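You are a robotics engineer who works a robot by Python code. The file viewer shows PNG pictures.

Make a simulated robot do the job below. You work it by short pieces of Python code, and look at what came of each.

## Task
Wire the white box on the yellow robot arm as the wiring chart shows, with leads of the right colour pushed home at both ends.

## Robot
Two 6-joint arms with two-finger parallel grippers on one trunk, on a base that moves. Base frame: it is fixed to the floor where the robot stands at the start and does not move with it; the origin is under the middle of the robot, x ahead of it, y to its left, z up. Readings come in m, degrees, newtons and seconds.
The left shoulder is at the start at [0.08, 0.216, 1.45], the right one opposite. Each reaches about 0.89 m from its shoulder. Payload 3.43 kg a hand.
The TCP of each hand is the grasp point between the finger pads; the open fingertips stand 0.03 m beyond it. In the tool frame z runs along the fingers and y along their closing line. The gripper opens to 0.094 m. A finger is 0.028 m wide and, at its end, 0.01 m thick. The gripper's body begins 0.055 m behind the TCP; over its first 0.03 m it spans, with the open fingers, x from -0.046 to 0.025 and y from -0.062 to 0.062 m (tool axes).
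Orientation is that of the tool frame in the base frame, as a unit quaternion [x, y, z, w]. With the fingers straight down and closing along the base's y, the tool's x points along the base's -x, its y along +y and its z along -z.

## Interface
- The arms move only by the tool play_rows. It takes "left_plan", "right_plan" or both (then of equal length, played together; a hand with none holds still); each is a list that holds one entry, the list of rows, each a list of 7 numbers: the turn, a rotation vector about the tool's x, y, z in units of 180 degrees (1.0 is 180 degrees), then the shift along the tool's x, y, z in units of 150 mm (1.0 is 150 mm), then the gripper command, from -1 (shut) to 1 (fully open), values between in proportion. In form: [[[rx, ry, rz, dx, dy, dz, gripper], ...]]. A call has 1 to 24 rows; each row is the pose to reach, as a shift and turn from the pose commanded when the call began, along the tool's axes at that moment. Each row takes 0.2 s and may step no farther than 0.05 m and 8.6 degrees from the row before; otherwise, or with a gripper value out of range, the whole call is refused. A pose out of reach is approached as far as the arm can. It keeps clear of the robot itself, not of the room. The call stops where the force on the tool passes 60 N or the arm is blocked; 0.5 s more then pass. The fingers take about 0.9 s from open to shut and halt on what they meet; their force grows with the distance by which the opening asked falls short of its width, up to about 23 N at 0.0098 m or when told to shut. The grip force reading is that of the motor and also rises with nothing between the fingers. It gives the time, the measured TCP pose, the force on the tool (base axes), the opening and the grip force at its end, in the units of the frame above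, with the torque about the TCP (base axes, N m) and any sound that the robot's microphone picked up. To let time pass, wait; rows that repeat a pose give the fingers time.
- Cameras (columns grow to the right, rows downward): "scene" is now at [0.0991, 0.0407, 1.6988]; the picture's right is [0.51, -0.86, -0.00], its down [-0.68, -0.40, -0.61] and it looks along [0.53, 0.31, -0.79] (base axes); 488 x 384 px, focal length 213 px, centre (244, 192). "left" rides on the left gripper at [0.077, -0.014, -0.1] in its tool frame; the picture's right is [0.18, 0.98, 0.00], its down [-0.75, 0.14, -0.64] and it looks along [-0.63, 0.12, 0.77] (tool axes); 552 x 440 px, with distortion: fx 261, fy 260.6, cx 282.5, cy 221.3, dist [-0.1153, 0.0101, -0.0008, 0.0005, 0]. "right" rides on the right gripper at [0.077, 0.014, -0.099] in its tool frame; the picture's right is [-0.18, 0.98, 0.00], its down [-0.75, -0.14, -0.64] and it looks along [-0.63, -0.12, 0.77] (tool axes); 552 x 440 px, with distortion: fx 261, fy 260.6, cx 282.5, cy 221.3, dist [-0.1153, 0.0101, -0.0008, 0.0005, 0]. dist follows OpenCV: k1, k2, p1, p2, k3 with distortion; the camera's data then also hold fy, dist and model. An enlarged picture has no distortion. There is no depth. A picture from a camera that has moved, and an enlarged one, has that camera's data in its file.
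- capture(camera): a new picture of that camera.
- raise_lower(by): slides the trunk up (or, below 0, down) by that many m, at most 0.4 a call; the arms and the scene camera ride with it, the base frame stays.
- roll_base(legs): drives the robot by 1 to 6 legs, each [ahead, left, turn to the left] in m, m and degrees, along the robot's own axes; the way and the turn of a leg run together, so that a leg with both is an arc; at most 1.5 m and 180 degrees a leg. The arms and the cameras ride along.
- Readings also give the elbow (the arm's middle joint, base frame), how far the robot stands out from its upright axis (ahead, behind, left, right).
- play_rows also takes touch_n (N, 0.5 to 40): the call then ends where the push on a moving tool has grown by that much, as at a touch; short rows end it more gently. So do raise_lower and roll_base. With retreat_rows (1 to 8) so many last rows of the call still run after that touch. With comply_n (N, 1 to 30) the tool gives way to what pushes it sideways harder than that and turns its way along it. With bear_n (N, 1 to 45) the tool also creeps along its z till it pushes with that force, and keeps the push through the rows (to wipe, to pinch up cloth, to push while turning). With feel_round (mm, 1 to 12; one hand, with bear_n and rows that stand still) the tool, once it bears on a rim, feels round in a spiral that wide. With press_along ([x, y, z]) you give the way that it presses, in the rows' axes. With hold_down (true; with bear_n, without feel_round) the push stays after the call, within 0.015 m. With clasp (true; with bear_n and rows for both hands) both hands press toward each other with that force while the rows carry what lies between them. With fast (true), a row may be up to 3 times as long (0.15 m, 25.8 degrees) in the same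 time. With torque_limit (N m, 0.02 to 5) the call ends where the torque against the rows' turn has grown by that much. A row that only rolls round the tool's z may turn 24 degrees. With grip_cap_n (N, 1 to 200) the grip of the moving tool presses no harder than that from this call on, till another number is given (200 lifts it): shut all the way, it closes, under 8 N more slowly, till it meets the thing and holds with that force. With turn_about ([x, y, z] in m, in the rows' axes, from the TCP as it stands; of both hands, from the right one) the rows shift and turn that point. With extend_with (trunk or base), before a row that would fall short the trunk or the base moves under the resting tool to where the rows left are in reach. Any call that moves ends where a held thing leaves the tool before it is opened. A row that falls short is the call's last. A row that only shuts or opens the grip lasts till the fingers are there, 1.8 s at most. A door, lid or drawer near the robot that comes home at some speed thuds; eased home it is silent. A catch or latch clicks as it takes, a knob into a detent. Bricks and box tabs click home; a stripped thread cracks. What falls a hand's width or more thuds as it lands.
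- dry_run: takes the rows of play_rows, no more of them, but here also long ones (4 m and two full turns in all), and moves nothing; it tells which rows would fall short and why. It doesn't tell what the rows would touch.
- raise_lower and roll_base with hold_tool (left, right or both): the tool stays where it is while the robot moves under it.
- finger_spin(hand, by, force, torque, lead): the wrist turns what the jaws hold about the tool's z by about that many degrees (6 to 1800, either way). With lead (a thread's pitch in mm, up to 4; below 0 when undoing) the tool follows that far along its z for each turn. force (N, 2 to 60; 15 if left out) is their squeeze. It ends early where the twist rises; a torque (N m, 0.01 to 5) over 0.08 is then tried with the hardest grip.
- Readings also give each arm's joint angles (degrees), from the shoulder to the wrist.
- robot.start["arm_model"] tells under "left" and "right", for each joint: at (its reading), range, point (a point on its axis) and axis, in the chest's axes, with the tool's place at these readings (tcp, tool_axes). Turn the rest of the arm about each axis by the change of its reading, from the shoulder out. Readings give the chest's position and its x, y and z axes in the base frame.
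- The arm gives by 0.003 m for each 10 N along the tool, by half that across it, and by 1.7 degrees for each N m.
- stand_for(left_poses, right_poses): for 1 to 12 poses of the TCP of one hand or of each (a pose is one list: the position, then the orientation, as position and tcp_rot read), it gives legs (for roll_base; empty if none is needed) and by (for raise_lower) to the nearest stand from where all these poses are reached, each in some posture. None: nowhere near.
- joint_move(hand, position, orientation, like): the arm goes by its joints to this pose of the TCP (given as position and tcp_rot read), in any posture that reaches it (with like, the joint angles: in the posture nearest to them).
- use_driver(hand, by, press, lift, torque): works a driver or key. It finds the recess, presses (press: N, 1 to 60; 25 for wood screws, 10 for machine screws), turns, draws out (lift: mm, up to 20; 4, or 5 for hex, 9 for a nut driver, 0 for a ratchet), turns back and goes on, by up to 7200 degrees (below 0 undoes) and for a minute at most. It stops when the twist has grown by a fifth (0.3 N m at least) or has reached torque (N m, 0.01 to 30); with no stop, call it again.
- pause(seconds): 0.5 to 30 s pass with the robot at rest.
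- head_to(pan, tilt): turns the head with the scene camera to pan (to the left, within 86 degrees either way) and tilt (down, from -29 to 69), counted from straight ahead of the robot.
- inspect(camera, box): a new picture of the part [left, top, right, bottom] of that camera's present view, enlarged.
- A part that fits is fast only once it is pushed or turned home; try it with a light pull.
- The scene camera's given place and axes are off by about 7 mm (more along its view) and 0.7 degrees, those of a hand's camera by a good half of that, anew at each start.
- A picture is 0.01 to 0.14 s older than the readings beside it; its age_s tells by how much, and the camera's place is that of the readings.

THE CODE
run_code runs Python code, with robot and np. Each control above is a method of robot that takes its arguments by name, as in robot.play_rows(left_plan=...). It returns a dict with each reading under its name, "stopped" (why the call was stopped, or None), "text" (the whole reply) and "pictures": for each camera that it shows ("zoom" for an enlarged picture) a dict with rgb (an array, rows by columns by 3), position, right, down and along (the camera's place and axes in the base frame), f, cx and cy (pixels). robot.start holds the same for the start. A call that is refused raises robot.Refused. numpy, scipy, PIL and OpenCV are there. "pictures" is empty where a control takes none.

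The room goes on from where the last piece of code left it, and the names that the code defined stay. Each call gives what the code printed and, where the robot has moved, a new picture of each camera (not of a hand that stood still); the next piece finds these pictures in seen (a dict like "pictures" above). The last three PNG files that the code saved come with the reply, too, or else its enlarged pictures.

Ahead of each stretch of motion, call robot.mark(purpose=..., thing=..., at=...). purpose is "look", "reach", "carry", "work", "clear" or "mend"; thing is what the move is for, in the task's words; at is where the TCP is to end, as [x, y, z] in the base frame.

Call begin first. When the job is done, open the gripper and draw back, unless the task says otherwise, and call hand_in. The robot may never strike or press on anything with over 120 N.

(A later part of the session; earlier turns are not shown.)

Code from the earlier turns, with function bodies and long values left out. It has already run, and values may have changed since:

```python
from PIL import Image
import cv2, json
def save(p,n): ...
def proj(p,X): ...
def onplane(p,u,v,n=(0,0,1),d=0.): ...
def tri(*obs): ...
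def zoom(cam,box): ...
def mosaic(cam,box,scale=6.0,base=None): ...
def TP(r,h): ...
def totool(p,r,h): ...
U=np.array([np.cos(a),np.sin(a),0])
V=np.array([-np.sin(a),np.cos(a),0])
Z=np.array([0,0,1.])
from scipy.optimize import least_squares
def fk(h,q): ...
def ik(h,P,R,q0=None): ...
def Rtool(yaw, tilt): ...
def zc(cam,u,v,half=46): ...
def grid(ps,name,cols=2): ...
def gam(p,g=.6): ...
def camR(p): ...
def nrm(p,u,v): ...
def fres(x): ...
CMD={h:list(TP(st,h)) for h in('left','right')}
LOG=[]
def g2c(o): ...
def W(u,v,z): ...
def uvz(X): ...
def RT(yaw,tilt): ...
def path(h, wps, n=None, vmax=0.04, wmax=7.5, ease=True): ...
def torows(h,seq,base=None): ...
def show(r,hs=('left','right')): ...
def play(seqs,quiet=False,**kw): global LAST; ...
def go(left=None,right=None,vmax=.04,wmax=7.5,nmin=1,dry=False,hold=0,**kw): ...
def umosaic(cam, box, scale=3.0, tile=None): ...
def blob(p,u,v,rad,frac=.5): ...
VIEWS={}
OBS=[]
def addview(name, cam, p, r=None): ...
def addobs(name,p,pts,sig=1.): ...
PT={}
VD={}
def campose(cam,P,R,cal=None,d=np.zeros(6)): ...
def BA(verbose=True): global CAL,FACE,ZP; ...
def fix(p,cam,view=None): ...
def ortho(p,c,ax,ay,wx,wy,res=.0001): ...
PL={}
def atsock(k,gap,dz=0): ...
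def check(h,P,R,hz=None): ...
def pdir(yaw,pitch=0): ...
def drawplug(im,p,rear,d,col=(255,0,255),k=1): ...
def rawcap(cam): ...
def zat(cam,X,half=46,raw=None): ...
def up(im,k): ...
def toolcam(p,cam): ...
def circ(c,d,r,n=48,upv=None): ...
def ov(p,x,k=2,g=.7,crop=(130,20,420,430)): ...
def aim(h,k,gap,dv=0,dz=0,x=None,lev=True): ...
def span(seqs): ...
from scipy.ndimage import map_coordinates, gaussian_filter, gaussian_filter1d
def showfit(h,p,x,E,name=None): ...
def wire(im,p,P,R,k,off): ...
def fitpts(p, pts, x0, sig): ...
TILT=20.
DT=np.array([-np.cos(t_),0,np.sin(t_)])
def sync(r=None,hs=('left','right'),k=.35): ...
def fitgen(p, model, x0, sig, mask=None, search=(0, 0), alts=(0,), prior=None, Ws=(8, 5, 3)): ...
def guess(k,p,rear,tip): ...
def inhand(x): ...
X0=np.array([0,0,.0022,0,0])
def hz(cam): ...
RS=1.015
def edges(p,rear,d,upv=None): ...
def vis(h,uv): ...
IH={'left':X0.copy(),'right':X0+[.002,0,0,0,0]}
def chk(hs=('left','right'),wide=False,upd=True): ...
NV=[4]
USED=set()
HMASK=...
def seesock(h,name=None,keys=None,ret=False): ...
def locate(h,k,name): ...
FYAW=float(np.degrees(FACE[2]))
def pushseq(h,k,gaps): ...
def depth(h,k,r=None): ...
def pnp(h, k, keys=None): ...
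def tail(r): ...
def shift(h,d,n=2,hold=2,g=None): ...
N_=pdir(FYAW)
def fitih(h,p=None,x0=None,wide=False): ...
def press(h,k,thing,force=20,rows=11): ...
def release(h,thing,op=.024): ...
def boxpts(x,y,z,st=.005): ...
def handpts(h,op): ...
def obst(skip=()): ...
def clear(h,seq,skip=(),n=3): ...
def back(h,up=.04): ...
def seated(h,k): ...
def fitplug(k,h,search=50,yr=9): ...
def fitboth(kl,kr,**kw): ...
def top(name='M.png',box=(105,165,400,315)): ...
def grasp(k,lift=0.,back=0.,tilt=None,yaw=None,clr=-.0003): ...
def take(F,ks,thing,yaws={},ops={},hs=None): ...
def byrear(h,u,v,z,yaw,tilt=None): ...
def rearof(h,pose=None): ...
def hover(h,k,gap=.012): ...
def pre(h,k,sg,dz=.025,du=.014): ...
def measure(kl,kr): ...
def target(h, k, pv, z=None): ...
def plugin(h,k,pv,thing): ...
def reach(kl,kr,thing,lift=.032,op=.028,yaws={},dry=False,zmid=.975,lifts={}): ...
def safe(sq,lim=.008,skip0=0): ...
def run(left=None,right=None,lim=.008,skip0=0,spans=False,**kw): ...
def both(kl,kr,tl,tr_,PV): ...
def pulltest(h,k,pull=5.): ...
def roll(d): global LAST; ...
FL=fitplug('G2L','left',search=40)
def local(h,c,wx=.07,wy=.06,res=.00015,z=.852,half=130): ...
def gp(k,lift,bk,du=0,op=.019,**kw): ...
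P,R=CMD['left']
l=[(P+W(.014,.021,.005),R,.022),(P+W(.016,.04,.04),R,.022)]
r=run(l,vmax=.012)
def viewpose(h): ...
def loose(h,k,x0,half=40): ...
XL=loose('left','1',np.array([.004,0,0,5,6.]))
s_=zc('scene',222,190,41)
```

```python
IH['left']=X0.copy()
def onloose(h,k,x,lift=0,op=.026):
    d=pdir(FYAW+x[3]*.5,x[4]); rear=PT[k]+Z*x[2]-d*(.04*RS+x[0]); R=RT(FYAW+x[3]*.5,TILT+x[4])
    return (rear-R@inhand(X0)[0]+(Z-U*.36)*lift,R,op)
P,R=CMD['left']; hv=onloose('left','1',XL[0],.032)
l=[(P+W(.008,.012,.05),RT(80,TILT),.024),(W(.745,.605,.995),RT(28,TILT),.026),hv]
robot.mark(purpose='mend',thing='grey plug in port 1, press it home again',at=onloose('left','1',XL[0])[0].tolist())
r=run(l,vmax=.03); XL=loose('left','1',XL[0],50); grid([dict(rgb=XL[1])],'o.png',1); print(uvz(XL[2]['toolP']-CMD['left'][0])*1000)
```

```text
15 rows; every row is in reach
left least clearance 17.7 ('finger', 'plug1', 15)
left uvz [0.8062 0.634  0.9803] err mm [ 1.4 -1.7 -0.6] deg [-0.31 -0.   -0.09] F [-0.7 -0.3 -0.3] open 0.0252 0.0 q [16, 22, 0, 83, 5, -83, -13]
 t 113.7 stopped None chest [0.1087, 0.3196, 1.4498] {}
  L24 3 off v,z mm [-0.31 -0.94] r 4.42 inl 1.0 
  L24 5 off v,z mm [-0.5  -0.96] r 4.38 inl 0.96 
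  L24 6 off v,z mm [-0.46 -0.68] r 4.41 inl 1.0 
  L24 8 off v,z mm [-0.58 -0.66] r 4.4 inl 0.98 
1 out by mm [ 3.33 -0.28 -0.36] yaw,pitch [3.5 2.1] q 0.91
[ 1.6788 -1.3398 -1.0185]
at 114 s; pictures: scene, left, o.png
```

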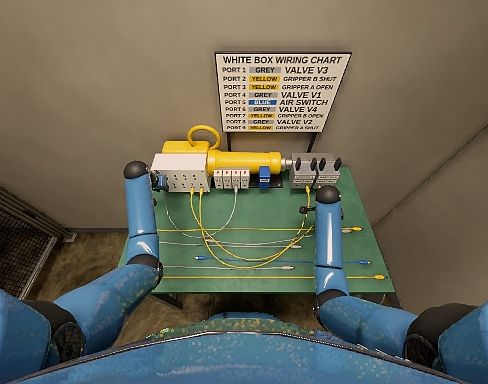

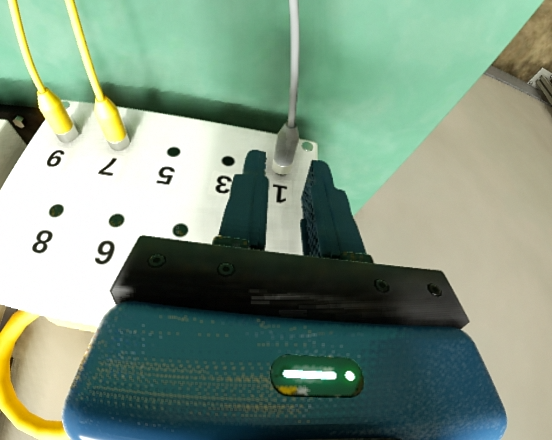

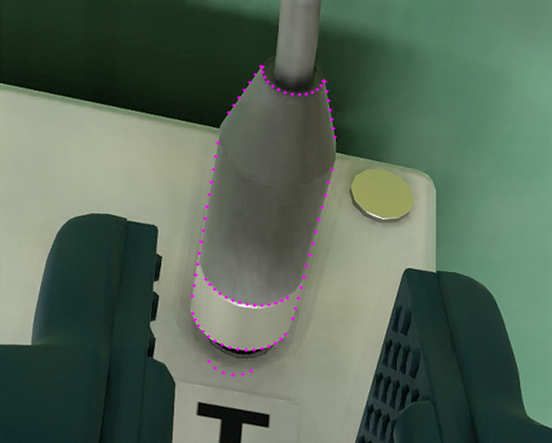

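```python
CMD['left']=[XL[2]['toolP'],XL[2]['toolR']]
g=onloose('left','1',XL[0]); sq=path('left',[g],4,.012,4); sq+=[sq[-1]]+[(*g[:2],0.)]*2
r=play({'left':sq}); ims=chk(['left'],wide=True); pv=pnp('left','1'); Image.fromarray(ims[0]).save('o.png')
```

```text
left uvz [0.8162 0.6358 0.9491] err mm [-0.2  0.   0.1] deg [0.2  0.28 0.26] F [ 0.1  0.5 -0.4] open 0.0137 23.2 q [15, 23, 0, 75, 5, -77, -13]
 t 115.7 stopped None chest [0.1088, 0.3196, 1.4498] {}
left in hand mm [0.58 0.15 2.34] deg [0.1  0.14] q 0.8
  L25 3 off v,z mm [-0.25  0.23] r 4.41 inl 1.0 
  L25 5 off v,z mm [-0.36  0.35] r 4.39 inl 1.0 
  L25 6 off v,z mm [-0.11  0.56] r 4.35 inl 1.0 
  L25 8 off v,z mm [-0.12  0.61] r 4.34 inl 1.0 
left 1 tip - socket mm [ 7.77  0.52 -0.91] yaw 2.08 pitch 2.03 view-cmd [ 0.5 -0.2 -0.9]
at 116 s; pictures: scene, left, o.png
```

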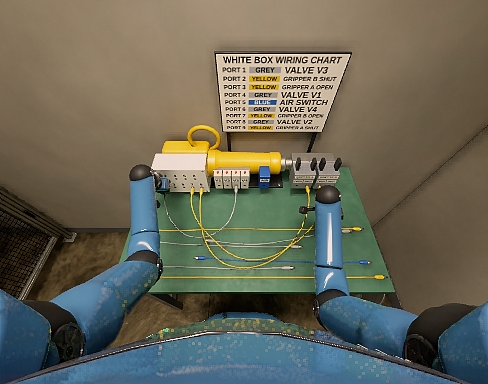

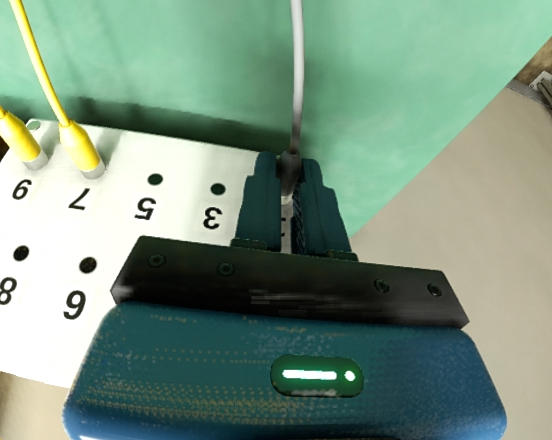

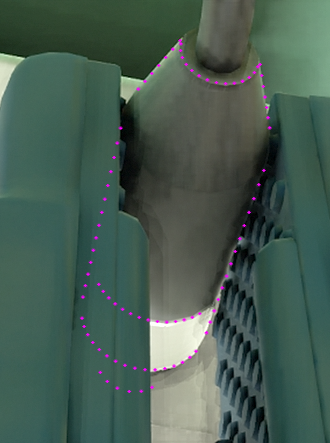

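```python
CMD['left']=list(pv)
r=play({'left':[(*aim('left','1',-.0072,dz=-.0004),0.)]*2},quiet=True)
r=play({'left':[(*CMD['left'],0.)]*8},bear_n=20,press_along=DT.tolist()); print(depth('left','1'))
if r.get('heard'):
    F,d=pulltest('left','1')
    if F>2.5 and d>7.5:
        release('left','grey plug in port 1'); a=seated('left','1'); Image.fromarray(np.hstack(a)).save('o.png')
MT=top(box=(115,150,385,300))
```

```text
left uvz [0.8207 0.6375 0.9504] err mm [0. 0. 0.] deg [0. 0. 0.] F [-19.7   0.9   0.6] open 0.0137 22.7 q [15, 27, 0, 70, 5, -78, -15]
 t 118.0 stopped None chest [0.1041, 0.3198, 1.4494] {}
[10.2  0.8 -0.7]
at 118 s; pictures: scene, left, M.png
```

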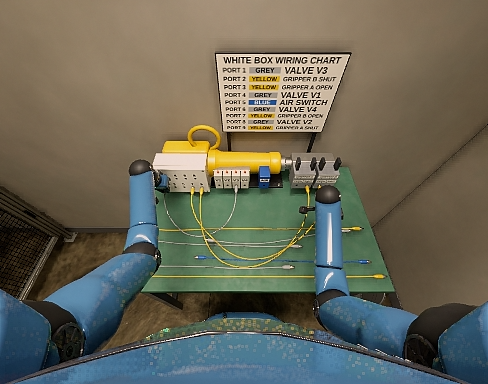

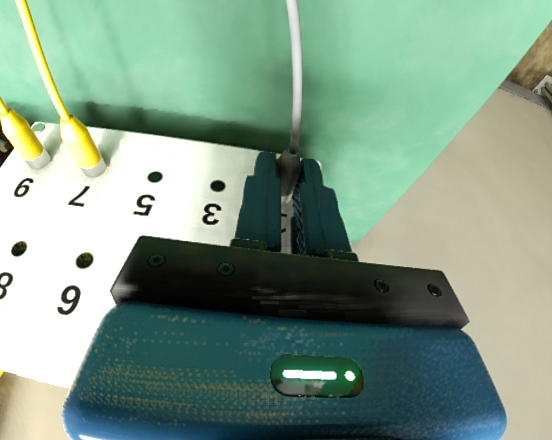

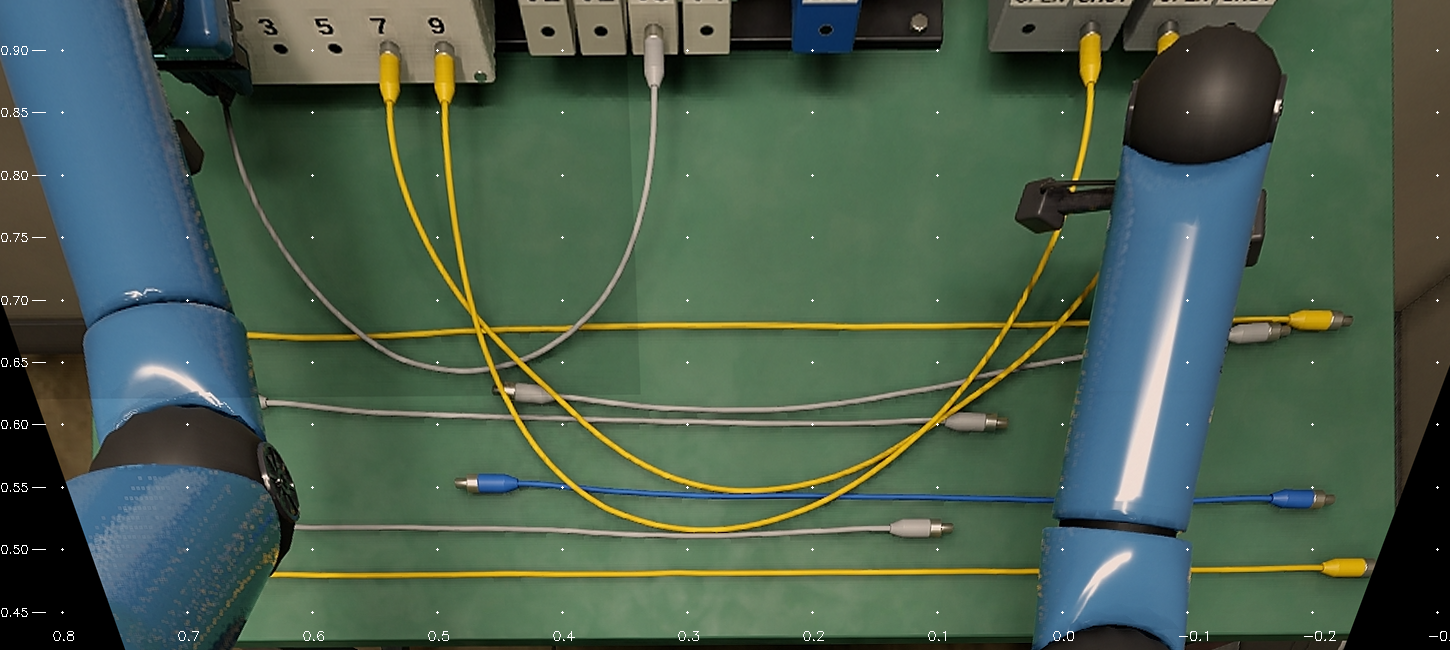

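```python
for t in LOG[-6:]: print([l for l in t.split('\n') if l.startswith(('t:','heard','stopped','left_force'))])
ims=chk(['left']); pv=pnp('left','1'); Image.fromarray(ims[0]).save('o.png')
F,d=pulltest('left','1',7.); pv=pnp('left','1')
```

```text
['t: 108.0', 'left_force: [6.5, 17.9, 12.5]']
['t: 110.2', 'left_force: [-0.3, 0.7, -0.3]']
['t: 113.7', 'left_force: [-0.6, -0.5, -0.3]']
['t: 115.7', 'left_force: [0.0, 0.5, -0.4]']
['t: 116.2', 'left_force: [-1.4, 0.8, -1.5]']
['t: 118.0', 'left_force: [-19.4, -3.8, 0.6]']
left in hand mm [0.56 0.15 2.31] deg [0.31 0.08] q 0.92
  L26 3 off v,z mm [-0.2   1.04] r 4.42 inl 1.0 
  L26 5 off v,z mm [-0.35  1.1 ] r 4.4 inl 1.0 
  L26 6 off v,z mm [-0.22  1.4 ] r 4.39 inl 1.0 
  L26 8 off v,z mm [-0.39  1.48] r 4.37 inl 1.0 
left 1 tip - socket mm [11.62  0.51 -1.24] yaw 0.25 pitch -0.93 view-cmd [ 1.3 -0.4 -0.7]
left uvz [0.82   0.6368 0.9494] err mm [13.9 -0.6 -1. ] deg [ 0.09 -1.53 -0.19] F [ 8.4  1.4 -3.6] open 0.0136 22.8 q [16, 25, 0, 73, 6, -78, -15]
 t 119.1 stopped None chest [0.1093, 0.3203, 1.4497] {}
 moment [0.07, -0.09, 0.05] depth [10.2  0.2 -0.7]
  L27 3 off v,z mm [ 0.37 -0.69] r 4.43 inl 0.98 
  L27 5 off v,z mm [ 0.08 -0.6 ] r 4.4 inl 1.0 
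  L27 6 off v,z mm [ 0.19 -0.09] r 4.37 inl 1.0 
  L27 8 off v,z mm [ 0.02 -0.03] r 4.35 inl 1.0 
left 1 tip - socket mm [11.34  0.54 -0.94] yaw 0.29 pitch 0.49 view-cmd [15.  -0.4 -1.3]
at 119 s; pictures: scene, right, o.png
```

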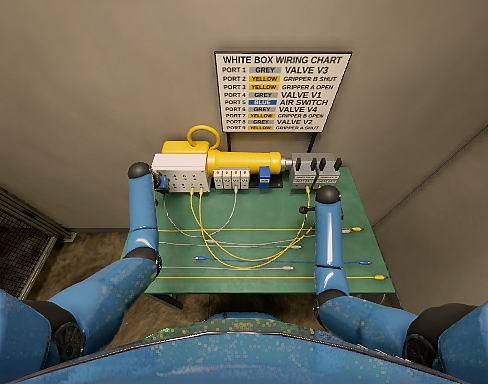

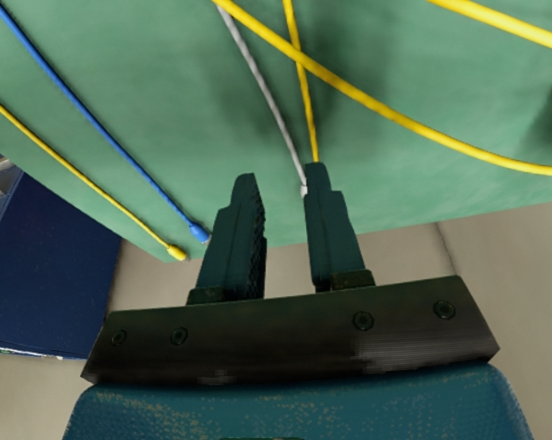

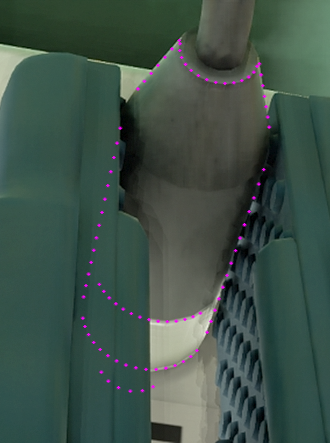

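```python
r=play({'left':shift('left',-N_*.0075,4,2)}); print(tail(r),r['left_moment'],depth('left','1'))
ims=chk(['left']); pv=pnp('left','1'); Image.fromarray(ims[0]).save('o.png')
```

```text
left uvz [0.8087 0.6366 0.9495] err mm [10.1 -0.8 -0.9] deg [ 0.11 -1.17 -0.08] F [ 0.1  0.5 -0.2] open 0.0136 22.5 q [16, 23, 0, 75, 6, -79, -16]
 t 120.8 stopped None chest [0.1083, 0.3202, 1.4492] {'heard': 'pop'}
['heard: pop\nstops so far: 1'] [-0.03, 0.02, 0.02] [-1.3  0.  -0.9]
left in hand mm [0.51 0.15 2.23] deg [0.21 1.2 ] q 0.84
  L28 3 off v,z mm [0.01 0.21] r 4.42 inl 1.0 
  L28 5 off v,z mm [-0.27  0.28] r 4.39 inl 0.96 
  L28 6 off v,z mm [-0.3   0.69] r 4.37 inl 0.98 
  L28 8 off v,z mm [-0.62  0.69] r 4.36 inl 1.0 
left 1 tip - socket mm [ 0.2   0.14 -0.46] yaw 0.05 pitch 1.44 view-cmd [11.5 -0.6 -1.2]
at 121 s; pictures: scene, left, o.png
```

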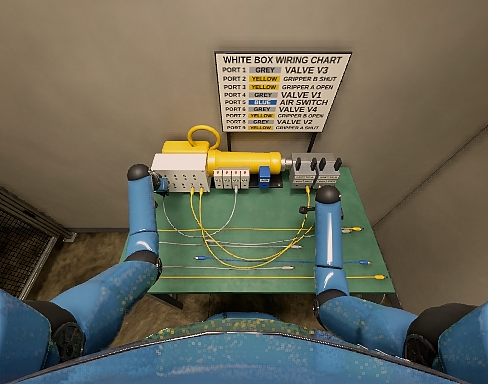

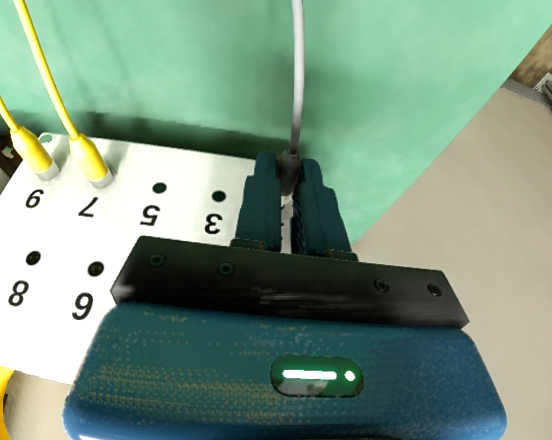

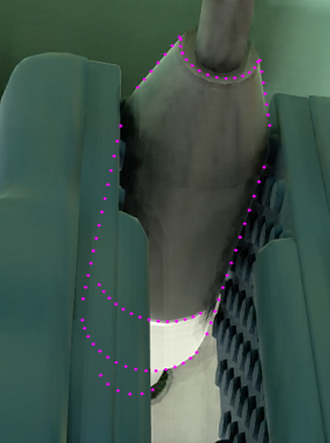

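```python
CMD['left']=list(pv); robot.mark(purpose='mend',thing='grey plug in port 1, press it home again',at=aim('left','1',-.01)[0].tolist())
r=play({'left':[(*aim('left','1',-.001),0.)]*2},quiet=True)
r=play({'left':[(*CMD['left'],0.)]*10},bear_n=20,press_along=DT.tolist()); print(depth('left','1'))
if r.get('heard')=='snap':
    F,d=pulltest('left','1',4.)
    if F>2. and d>7.5:
        release('left','grey plug in port 1'); a=seated('left','1'); Image.fromarray(np.hstack(a)).save('o.png')
```

```text
left uvz [0.8215 0.6373 0.9518] err mm [0. 0. 0.] deg [0. 0. 0.] F [-17.3  -0.1  -0.2] open 0.0136 23.0 q [15, 28, 0, 69, 4, -80, -15]
 t 124.1 stopped None chest [0.1041, 0.3189, 1.4506] {'heard': 'snap'}
[10.5  0.9  0.5]
left uvz [0.8211 0.6372 0.9513] err mm [11.2 -0.  -0.5] deg [ 0.13 -0.83  0.03] F [ 3.3  1.6 -2.2] open 0.0136 23.4 q [15, 26, 0, 71, 4, -80, -15]
 t 125.2 stopped None chest [0.1082, 0.3203, 1.4492] {}
 moment [0.04, -0.04, 0.03] depth [10.4  0.8  0.6]
left uvz [0.8214 0.6373 0.9509] err mm [ 8.6  0.1 -0.9] deg [ 0.14 -0.72  0.03] F [-0.4 -0.5 -1.4] open 0.0245 0.0 q [15, 26, 0, 71, 4, -79, -15]
 t 126.2 stopped None chest [0.1076, 0.3203, 1.4503] {}
  L29 3 off v,z mm [ 0.36 -1.01] r 4.43 inl 1.0 
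  L29 5 off v,z mm [ 0.07 -1.03] r 4.4 inl 1.0 
  L29 6 off v,z mm [ 0.1  -0.66] r 4.4 inl 0.96 
  L29 8 off v,z mm [-0.12 -0.64] r 4.4 inl 0.96 
left 1 nut face vs panel mm [ 0.85  0.01 -0.17] [-0.4 -1.1] q 0.83
at 126 s; pictures: scene, left, o.png
```

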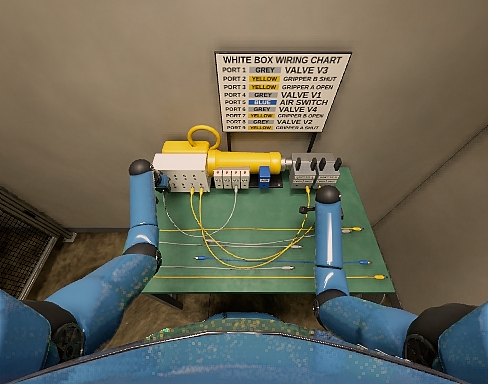

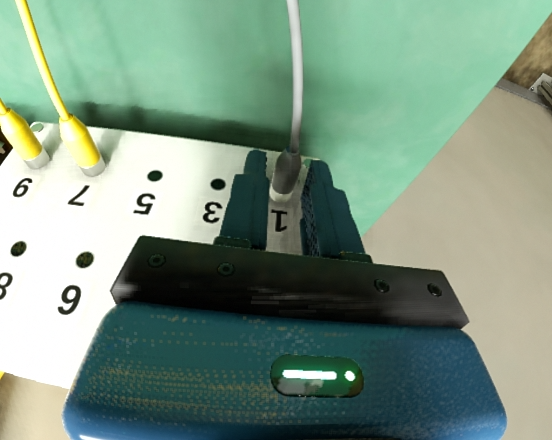

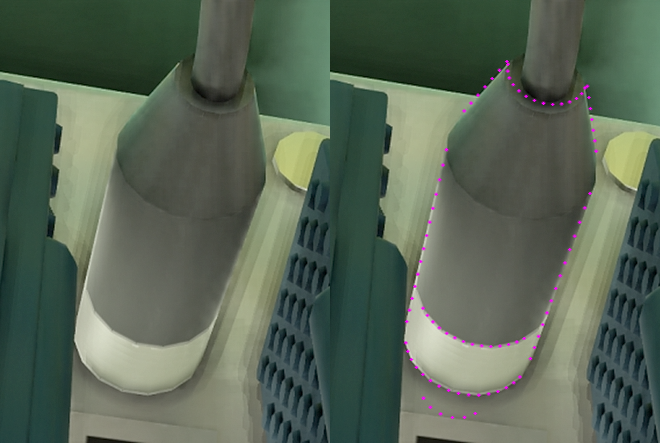

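```python
PL['BL']=[.552,.436,90.]; PL['BR']=[.540,-.167,-91.]
sync(hs=['right'],k=.7)
hl=(*grasp('BL',.032),.028); hr_=(*grasp('BR',.032),.028)
l=[back('left',.05),(W(.68,.55,.995),RT(48,TILT),.028),hl]
rr=[(W(.60,-.12,.94),RT(-91,TILT),.028),hr_]
robot.mark(purpose='reach',thing='blue lead for port 5 and the air switch',at=hl[0].tolist())
r=run(l,rr,skip0=2,vmax=.035,wmax=7.5); sync(); F=fitboth('BL','BR'); Image.fromarray(local('left',(.555,.46),.06,.045)).save('s.png')
```

```text
16 rows; every row is in reach
left least clearance 41.3 ('finger', 'cable1', 3)
right least clearance 92.5 ('body', 'cableBO', 3)
left uvz [0.5535 0.4484 0.9156] err mm [ 1.5 -1.1  1.3] deg [ 0.08  0.03 -0.24] F [ 0.3 -1.1  0.4] open 0.0275 0.1 q [-23, -6, 0, 107, -19, -108, 108]
right uvz [ 0.5407 -0.1804  0.9148] err mm [1.  0.1 0.5] deg [-0.07  0.02  0.09] F [0.  0.1 0. ] open 0.0276 0.0 q [33, -4, 0, 104, -17, -90, 57]
 t 130.0 stopped None chest [0.1074, 0.3201, 1.4503] {}
BL fit [0.5528 0.437  0.8562] 89.8 -0.31 q 0.97 moved mm [0.8 1. ] cam-vs-cmd [1.7 1.6 0.3]
BR fit [ 0.5404 -0.1651  0.8567] -91.4 -0.2 q 0.98 moved mm [0.4 1.9] cam-vs-cmd [ 0.2 -0.3 -0.4]
at 130 s; pictures: scene, right, left, o.png, s.png
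```

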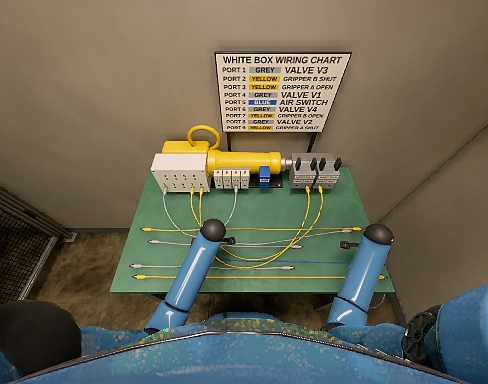

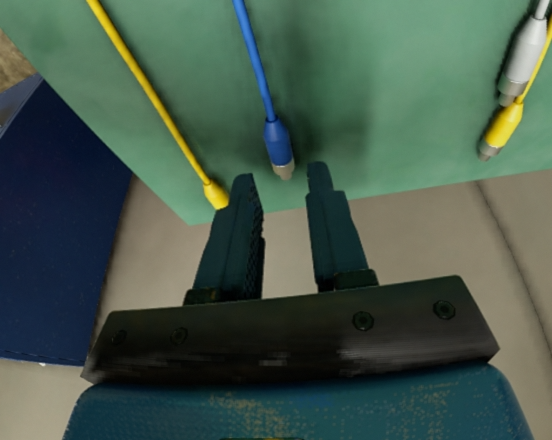

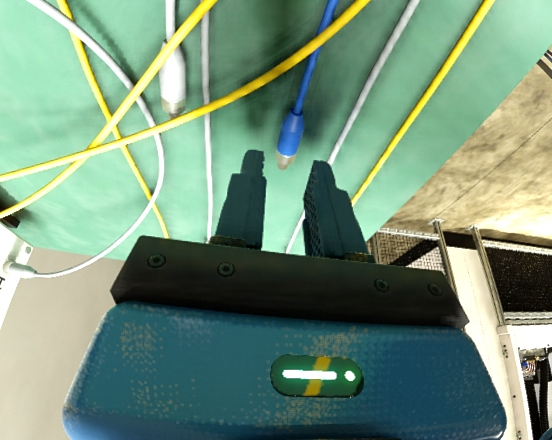

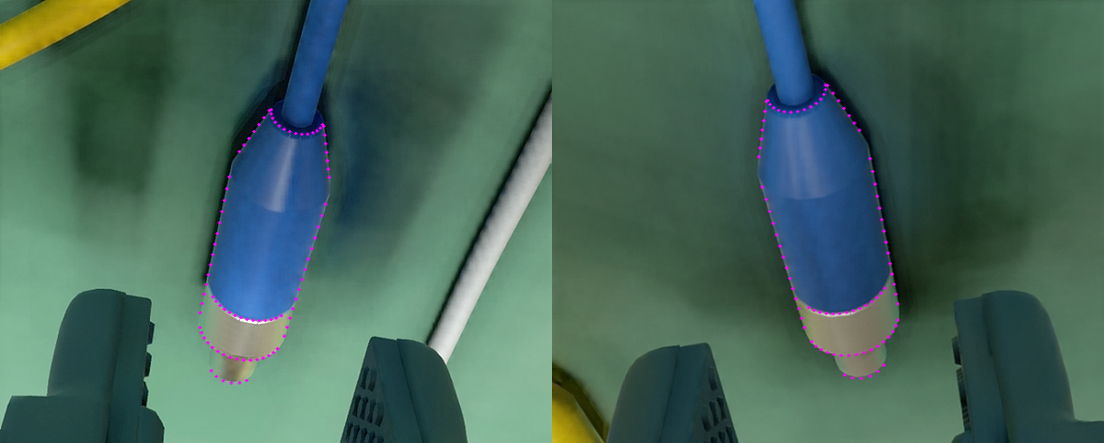

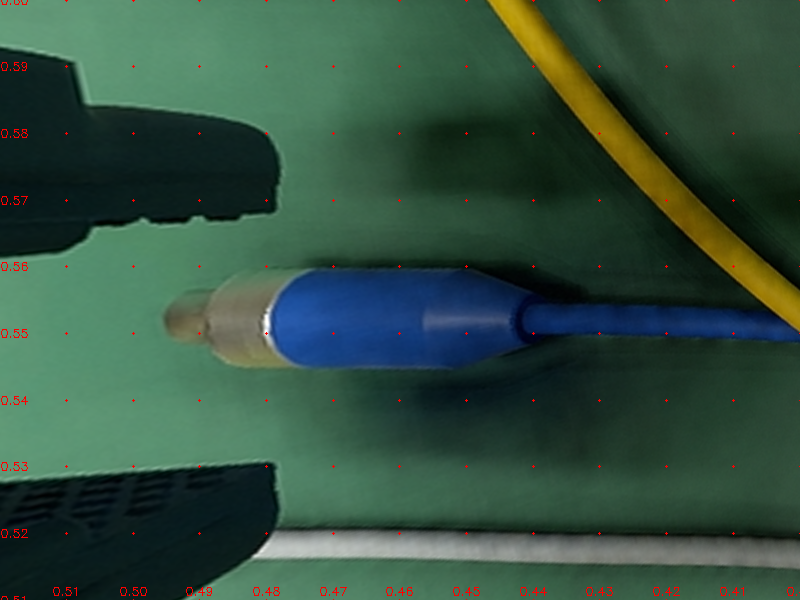

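```python
r=take(F,{'left':'BL','right':'BR'},'blue lead for port 5 and the air switch')
a,b=rearof('left'),rearof('right'); print(a,b,np.linalg.norm(a-b))
def good(r): return all(.0125<r[h+'_opening']<.0145 and abs(IH[h][0])<.004 for h in CMD)
if good(r):
    robot.mark(purpose='carry',thing='blue lead to port 5 and the air switch',at=aim('left','5',.012)[0].tolist())
    l=[byrear('left',.545,a[1]-.002,.885,89),byrear('left',.52,.455,.918,86),byrear('left',.488,.475,.925,80)]
    rr=[byrear('right',.535,b[1]+.004,.885,-90),byrear('right',.515,-.138,.918,-87),byrear('right',.488,-.116,.925,-80)]
    r=run(l,rr,vmax=.02,wmax=4,spans=True); MT=top(box=(115,150,385,300))
```

```text
left clearance [(('body', 'cable9'), np.float64(167.4), 5)]
right clearance [(('cam', 'cableBO'), np.float64(186.2), 5)]
left uvz [0.5512 0.4484 0.8833] err mm [-1.7 -2.1  1. ] deg [ 0.01  0.11 -0.03] F [0.1 0.1 0.6] open 0.0134 23.0 q [-23, -6, 0, 101, -19, -102, 110]
right uvz [ 0.5399 -0.1761  0.8836] err mm [-0.1  2.5  1.3] deg [0.11 0.09 0.08] F [0.2 0.5 0.2] open 0.0136 23.1 q [32, -4, 0, 98, -17, -85, 59]
 t 132.2 stopped None chest [0.1073, 0.3201, 1.4503] {}
left in hand mm [-0.61  0.07  2.22] deg [0.58 0.22] q 0.82
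right in hand mm [-0.2  -0.11  2.72] deg [-0.7 -2.2] q 0.77
[0.5529 0.4364 0.8563] [ 0.5405 -0.1649  0.8576] 0.6013767466827586
8 rows; every row is in reach
[0.6   0.596 0.593 0.593 0.592 0.591 0.591 0.591]
left least clearance 170.0 ('body', 'cable9', 1)
right least clearance 188.7 ('cam', 'cableBO', 1)
left uvz [0.4868 0.4887 0.9508] err mm [-3.6 -0.2 -0.2] deg [-0.25 -0.19  0.06] F [ 0.6  0.4 -0.3] open 0.0134 23.1 q [-21, -19, 0, 125, -20, -108, 95]
right uvz [ 0.491  -0.1293  0.9485] err mm [ 0.7  0.3 -1.2] deg [-0.13  0.21  0.14] F [-1.1 -0.3 -0.7] open 0.0135 22.9 q [31, -16, 0, 121, -15, -92, 47]
 t 134.9 stopped None chest [0.1073, 0.3201, 1.4503] {}
at 135 s; pictures: scene, right, left, o.png, M.png
```

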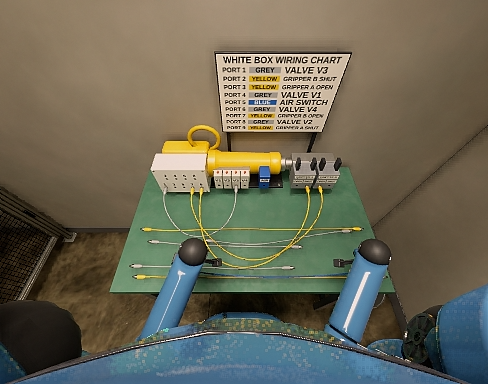

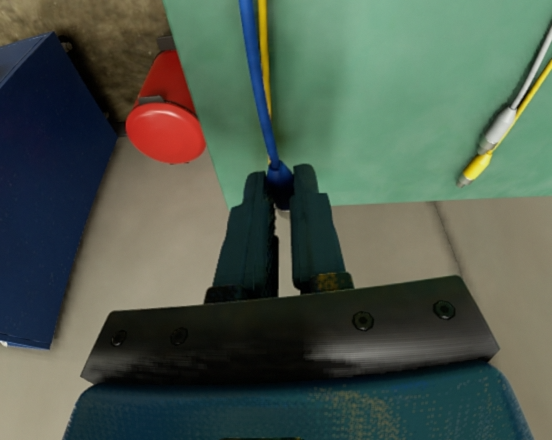

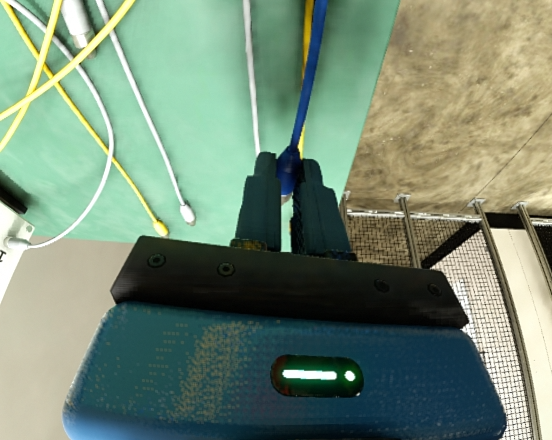

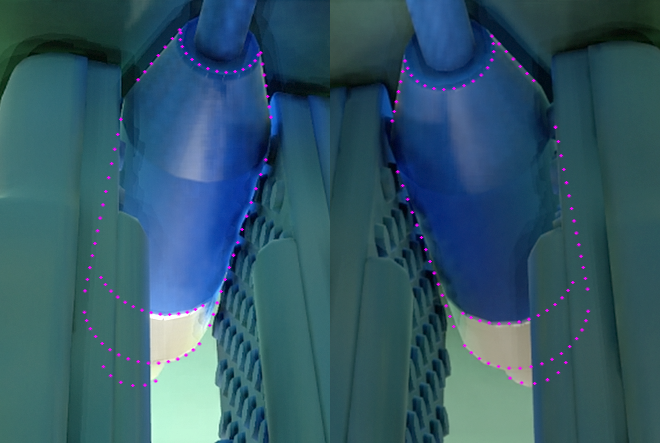

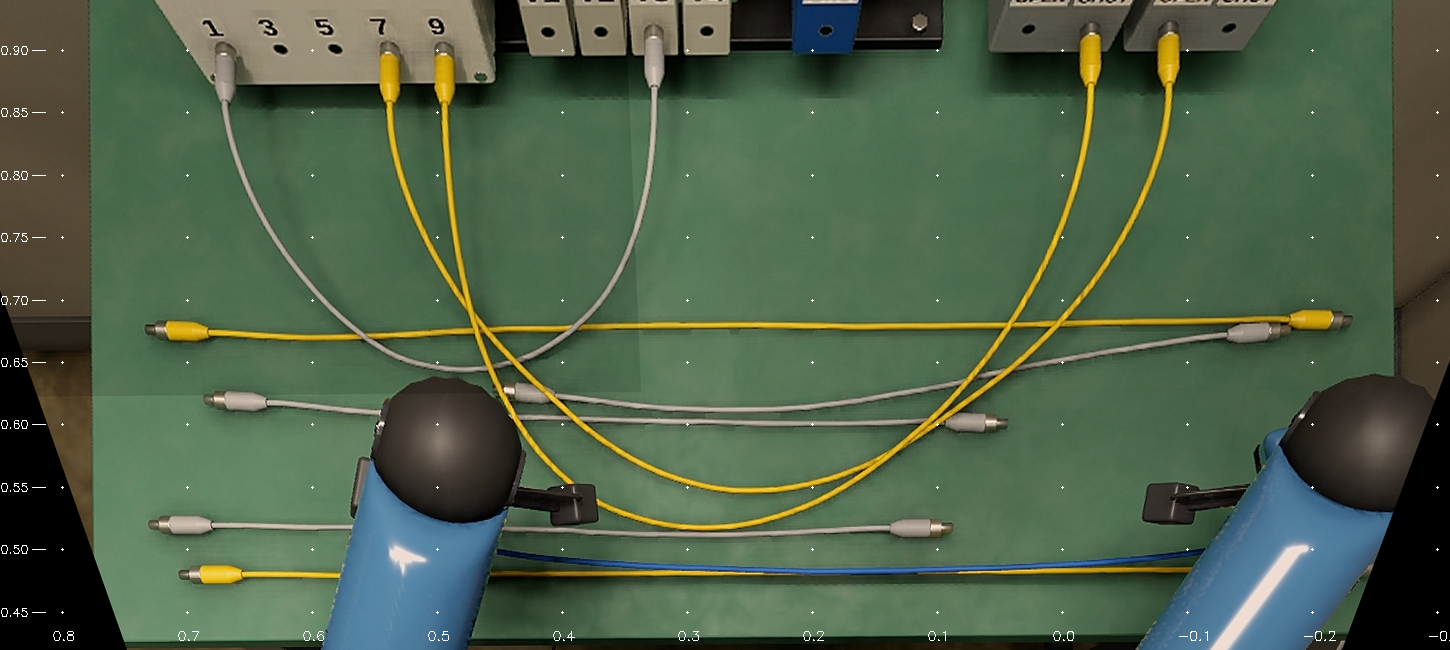

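```python
IH['right']=X0.copy(); ims=chk()
l=[byrear('left',.56,.53,.995,58),byrear('left',.705,.565,1.0,24),pre('left','5',1,.03),hover('left','5')]
rr=[byrear('right',.56,-.032,.995,-60),byrear('right',.705,.115,1.005,-25),pre('right','AIR',-1,.03),hover('right','AIR')]
r=run(l,rr,vmax=.028,wmax=6.5,spans=True); PV=measure('5','AIR'); tr=target('right','AIR',PV['right'])
```

```text
left in hand mm [-0.56  0.06  2.24] deg [ 0.53 -0.4 ] q 0.8
right in hand mm [ 0.26 -0.08  2.08] deg [ 0.29 -0.09] q 0.8
20 rows; every row is in reach
[0.589 0.585 0.579 0.572 0.564 0.553 0.542 0.53  0.517 0.504 0.49  0.475 0.458 0.439 0.418 0.396 0.375 0.362 0.359 0.358]
left least clearance 15.9 ('finger', 'plug7', 20)
right least clearance 25.3 ('finger', 'air', 20)
left uvz [0.7976 0.5545 0.9492] err mm [-2.5 -2.2 -1.1] deg [ 0.03 -0.03  0.03] F [-0.1  0.2 -0.3] open 0.0135 23.3 q [6, 19, 0, 82, 2, -81, -7]
right uvz [0.8023 0.1984 0.9665] err mm [ 0.6 -0.7  1. ] deg [ 0.02 -0.11  0.02] F [-0.3  0.4 -0.7] open 0.0135 22.3 q [-15, 22, 0, 80, -5, -82, 15]
 t 139.4 stopped None chest [0.1074, 0.3204, 1.4503] {}
left in hand mm [-0.65  0.05  2.22] deg [ 1.21 -0.61] q 0.79
right in hand mm [0.52 0.02 2.24] deg [-0.37 -0.56] q 0.94
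  L30 V1 off v,z mm [0.61 0.08] r 4.39 inl 0.98 
left 5 tip - socket mm [-13.15  -0.42  -1.89] yaw 0.77 pitch -0.19 view-cmd [-1.8 -0.8 -1.8]
  R31 V2 off v,z mm [-0.57 -0.19] r 4.39 inl 0.98 
  R31 V4 off v,z mm [-0.79  0.06] r 4.39 inl 0.96 
  R31 AO off v,z mm [-1.23  0.91] r 4.33 inl 1.0 
right AIR tip - socket mm [-10.16  -1.76  -0.88] yaw -0.75 pitch -0.42 view-cmd [ 0.8 -1.4 -0.8]
right AIR target not seen
at 140 s; pictures: scene, right, left, o.png
```

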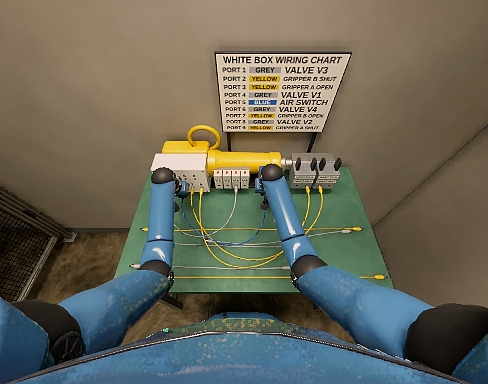

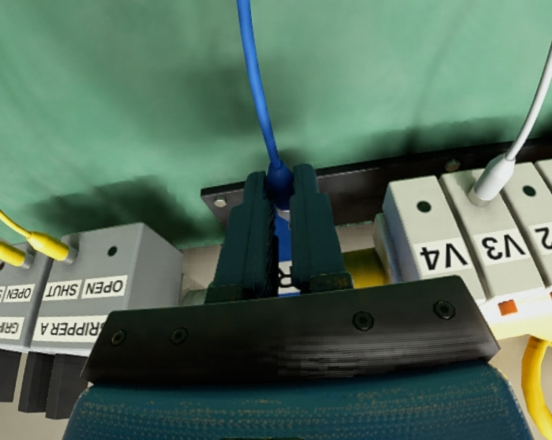

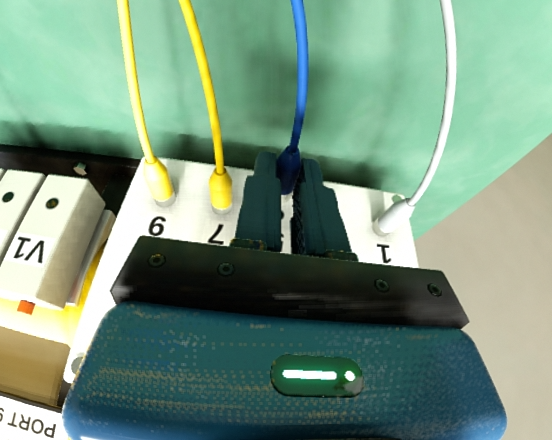

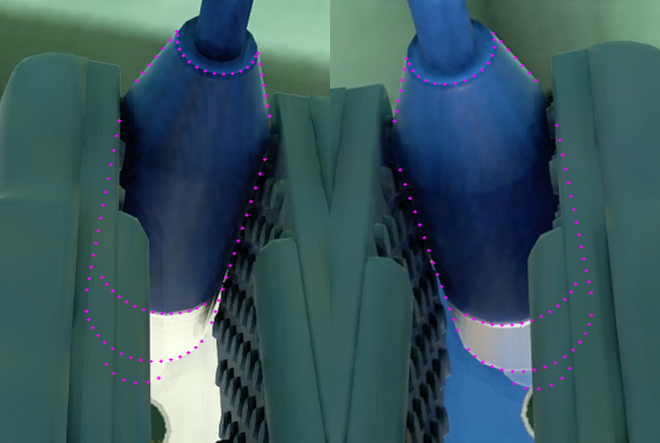

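```python
HZREF={h:hz(h) for h in CMD}
def seeplugs(h,name,skip):
    raw=rawcap(h); f=fix(raw,h); ims=[]
    if name is None: name=h[0].upper()+str(NV[0]); NV[0]+=1; addview(name,h,raw)
    n=0
    for k in sorted(USED):
        if k==skip: continue
        d=PT[k]-f['position']; dist=np.linalg.norm(d)
        if dist>.23 or d@f['along']<.6*dist: continue
        uvs=proj(f,np.array([PT[k],PT[k]-N_*.04]))
        if not all(14<uv[0]<538 and 14<uv[1]<426 and cv2.pointPolygonTest(HMASK[h].astype(np.float32),tuple(map(float,uv)),True)<-10 for uv in uvs): continue
        z=zc(h,*uvs.mean(0),46); fz=fix(z,h)
        def model(x):
            d=pdir(FYAW+x[2],x[3]); return PT[k]+V*x[0]+Z*x[1]-d*.04*RS,d,Z
        x,q,im=fitgen(fz,model,np.zeros(4),[.004,.004,1,1],None,(30,30))
        print(' ',name,'plug',k,'off v,z mm',(x[:2]*1000).round(2),x[2:].round(1),'q',round(q,2)); ims.append(im)
        if q>.65: OBS.append((name,k,nrm(z,*proj(fz,PT[k]+V*x[0]+Z*x[1])),.0004/dist+.0004)); n+=1
    return name,ims
def viewpose(h,skip=None,plugs=True):
    n0=len(OBS); name=seesock(h)
    if plugs and len(OBS)-n0<4: name,_=seeplugs(h,name,skip)
    ob=OBS[n0:]
    if not ob: VIEWS.pop(name,None); return None
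    cam,P,R=VIEWS[name]
    def res(d):
        c,Rc=campose(cam,P,R,None,d); q=(np.array([PT[o[1]] for o in ob])-c)@Rc
        return np.r_[((q[:,:2]/q[:,2:]-np.array([o[2] for o in ob]))/np.array([o[3] for o in ob])[:,None]).ravel(),d/[.001,.001,.001,.0025,.0025,.0025]]
    VD[name]=least_squares(res,np.zeros(6),x_scale=1e-3,loss='soft_l1',f_scale=2).x; return name
def pnp(h,k,keys=None):
    name=viewpose(h,k); return locate(h,k,name) if name else None
def target(h,k,pv):
    z=toolcam(zat(h,PT[k],46),h); P,R=pv
    def world(z):
        q=dict(z); q['position']=P+R@z['position']
        for a in('right','down','along'): q[a]=R@z[a]
        return q
    q=world(z); ref=world(toolcam(HZREF[h],h))
    res=.0001; im=ortho(q,PT[k],-V,-Z,.011,.011,res); lg=np.log(cv2.GaussianBlur(im.astype(np.float32).mean(2),(0,0),1.5)+8)
    an=np.linspace(0,2*np.pi,90,endpoint=False); c=np.array([110.,110.]); rs=np.arange(32,56,.5)
    for it in range(2):
        pr=map_coordinates(lg,[c[1]+np.sin(an)[:,None]*rs,c[0]+np.cos(an)[:,None]*rs],order=1); gd=np.gradient(pr,axis=1); j=gd.argmax(1)
        E=c+np.c_[np.cos(an),np.sin(an)]*rs[j][:,None]; uv=proj(ref,PT[k]-V*(E[:,:1]*res-.011)-Z*(E[:,1:]*res-.011)); x2=(uv[:,0]-130)*2
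        ok=((x2>268)&(x2<360) if h=='left' else (x2<350)&(x2>215))&(uv[:,1]>385)&(gd.max(1)>.04)&(j>0)&(j<len(rs)-1); E=E[ok]
        if len(E)<8: print(h,k,'target not seen'); return None,im
        s=least_squares(lambda x:np.r_[np.linalg.norm(E-x,axis=1)-43.9,(x-110)/12],c,loss='cauchy'); c=s.x; rs=np.arange(38,50,.5)
    off=np.array([-(c[0]*res-.011),-(c[1]*res-.011)]); print(h,k,'target arc: n',len(E),'off v,z mm',(off*1000).round(2))
    im=im.copy(); cv2.circle(im,(110,110),44,(255,0,255),1,cv2.LINE_AA)
    for e in E: cv2.circle(im,tuple(np.round(e).astype(int)),1,(255,255,0),-1)
    return off,im
def measure(kl,kr):
    ims=chk(); out={}; t=[]
    for h,k in(('left',kl),('right',kr)):
        USED.add(k); out[h]=pnp(h,k); USED.discard(k); t.append(target(h,k,out[h])[1])
    Image.fromarray(np.hstack(ims+[np.pad(np.vstack(t),((0,3),(0,0),(0,0)))[:ims[0].shape[0]]])).save('o.png'); return out
PV=measure('5','AIR')
```

```text
left in hand mm [-0.58  0.01  2.24] deg [ 1.03 -0.42] q 0.83
right in hand mm [0.49 0.02 2.25] deg [-0.37 -0.6 ] q 0.91
  L32 V1 off v,z mm [0.54 0.01] r 4.39 inl 1.0 
  L32 plug 1 off v,z mm [1.28 0.43] [-0.9 -1.4] q 0.79
  L32 plug 7 off v,z mm [ 1.24 -0.11] [-0.2 -0.3] q 0.91
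  L32 plug 9 off v,z mm [ 1.08 -0.27] [0.1 0.9] q 0.88
left 5 tip - socket mm [-12.43  -1.28  -2.23] yaw 0.66 pitch -0.01 view-cmd [-1.2 -1.5 -2.2]
left 5 target arc: n 23 off v,z mm [ 0.23 -0.27]
  R33 V2 off v,z mm [-0.57 -0.19] r 4.39 inl 1.0 
  R33 V4 off v,z mm [-0.79  0.06] r 4.39 inl 0.96 
  R33 AO off v,z mm [-1.23  0.91] r 4.34 inl 1.0 
  R33 plug V3 off v,z mm [-0.92  0.1 ] [0.1 1.2] q 0.82
right AIR tip - socket mm [-10.19  -1.75  -0.89] yaw -0.75 pitch -0.45 view-cmd [ 0.8 -1.4 -0.8]
right AIR target not seen
at 140 s; pictures: o.png
```

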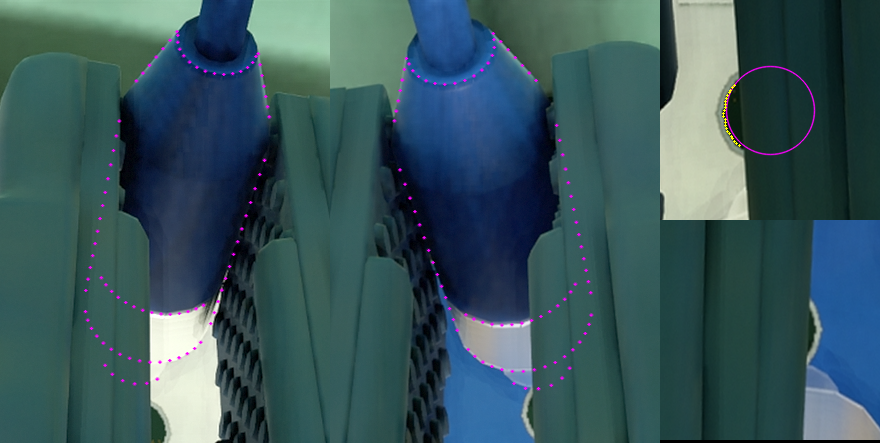

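```python
def seated(h,k):
    name=viewpose(h,k); z=zat(h,PT[k]-N_*.02,46); f=fix(z,h,name)
    def model(x):
        d=pdir(FYAW+x[3],x[4]); return PT[k]+N_*x[0]+V*x[1]+Z*x[2]-d*.04*RS,d,Z
    x,q,im=fitgen(f,model,np.zeros(5),[.003,.0004,.0003,2,2],None,(14,20),[np.array([a,0,0,0,0]) for a in(-.004,-.002,0,.002)])
    print(h,k,'nut face vs panel mm',(x[:3]*1000).round(2),x[3:].round(1),'q',round(q,2)); return gam(z,.75)['rgb'][:,110:440],im[:,110:440]
def plugin(h,k,pv,thing):
    CMD[h]=list(pv); r=press(h,k,thing)
    if r.get('heard') and 'snap' in r['heard'] and depth(h,k)[0]>7.:
        F,d=pulltest(h,k)
        if F>2. and d>7.: release(h,thing); return True
    print('NOT DONE'); return False
TB=(115,150,385,300)
if both('5','AIR','blue lead in port 5','blue lead in the air switch',PV): MT=top(box=TB)
```

```text
left uvz [0.8224 0.5577 0.9512] err mm [0. 0. 0.] deg [0. 0. 0.] F [-19.6   0.4   0.7] open 0.0135 23.1 q [6, 24, 0, 74, 2, -80, -7]
 t 143.2 stopped None chest [0.104, 0.3182, 1.4496] {'heard': 'snap'}
 moment [-0.1, 0.37, 0.08] depth [10.5  0.9  0.1]
left uvz [0.8215 0.5574 0.9499] err mm [12.5 -0.2 -1.3] deg [ 0.1  -1.3  -0.19] F [ 5.7  3.3 -2.4] open 0.0134 22.8 q [6, 22, 0, 77, 2, -79, -7]
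 t 144.3 stopped None chest [0.11, 0.3217, 1.4496] {}
 moment [0.09, -0.03, 0.11] depth [10.2  0.5 -0.4]
left uvz [0.8209 0.5558 0.9502] err mm [ 8.9 -1.8 -1. ] deg [-0.42 -1.35 -0.62] F [ 0.1  0.3 -0.2] open 0.0248 0.1 q [7, 22, 0, 77, 3, -79, -8]
 t 145.5 stopped None chest [0.1092, 0.3209, 1.4499] {}
  L34 V1 off v,z mm [-3.35  0.14] r 4.43 inl 1.0 
  L34 plug 1 off v,z mm [-0.78  0.51] [-2.3 -0.1] q 0.79
  L34 plug 7 off v,z mm [-1.51  0.19] [-0.   0.5] q 0.84
  L34 plug 9 off v,z mm [-2.08 -0.1 ] [0.6 1.8] q 0.87
left 5 nut face vs panel mm [-0.7   0.13 -0.05] [-0.5 -0.8] q 0.74
  R35 V2 off v,z mm [-0.54 -0.15] r 4.39 inl 1.0 
  R35 V4 off v,z mm [-0.76  0.13] r 4.39 inl 1.0 
  R35 AO off v,z mm [-1.25  1.  ] r 4.34 inl 1.0 
  R35 plug V3 off v,z mm [-1.15  0.29] [-1.  2.] q 0.8
right AIR tip - socket mm [-10.44  -1.43  -0.57] yaw -0.76 pitch -0.45 view-cmd [ 0.6 -1.1 -0.5]
right AIR target not seen
right uvz [0.8144 0.2001 0.9656] err mm [0. 0. 0.] deg [0. 0. 0.] F [-20.8   0.3   0.9] open 0.0135 22.8 q [-15, 25, 0, 75, -4, -82, 14]
 t 148.9 stopped None chest [0.1036, 0.3187, 1.45] {}
 moment [-0.12, 0.53, 0.03] depth [ 1.3  1.2 -0.6]
NOT DONE
at 149 s; pictures: scene, right, left, 551_zoom.png, 553_zoom.png, 555_zoom.png
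```

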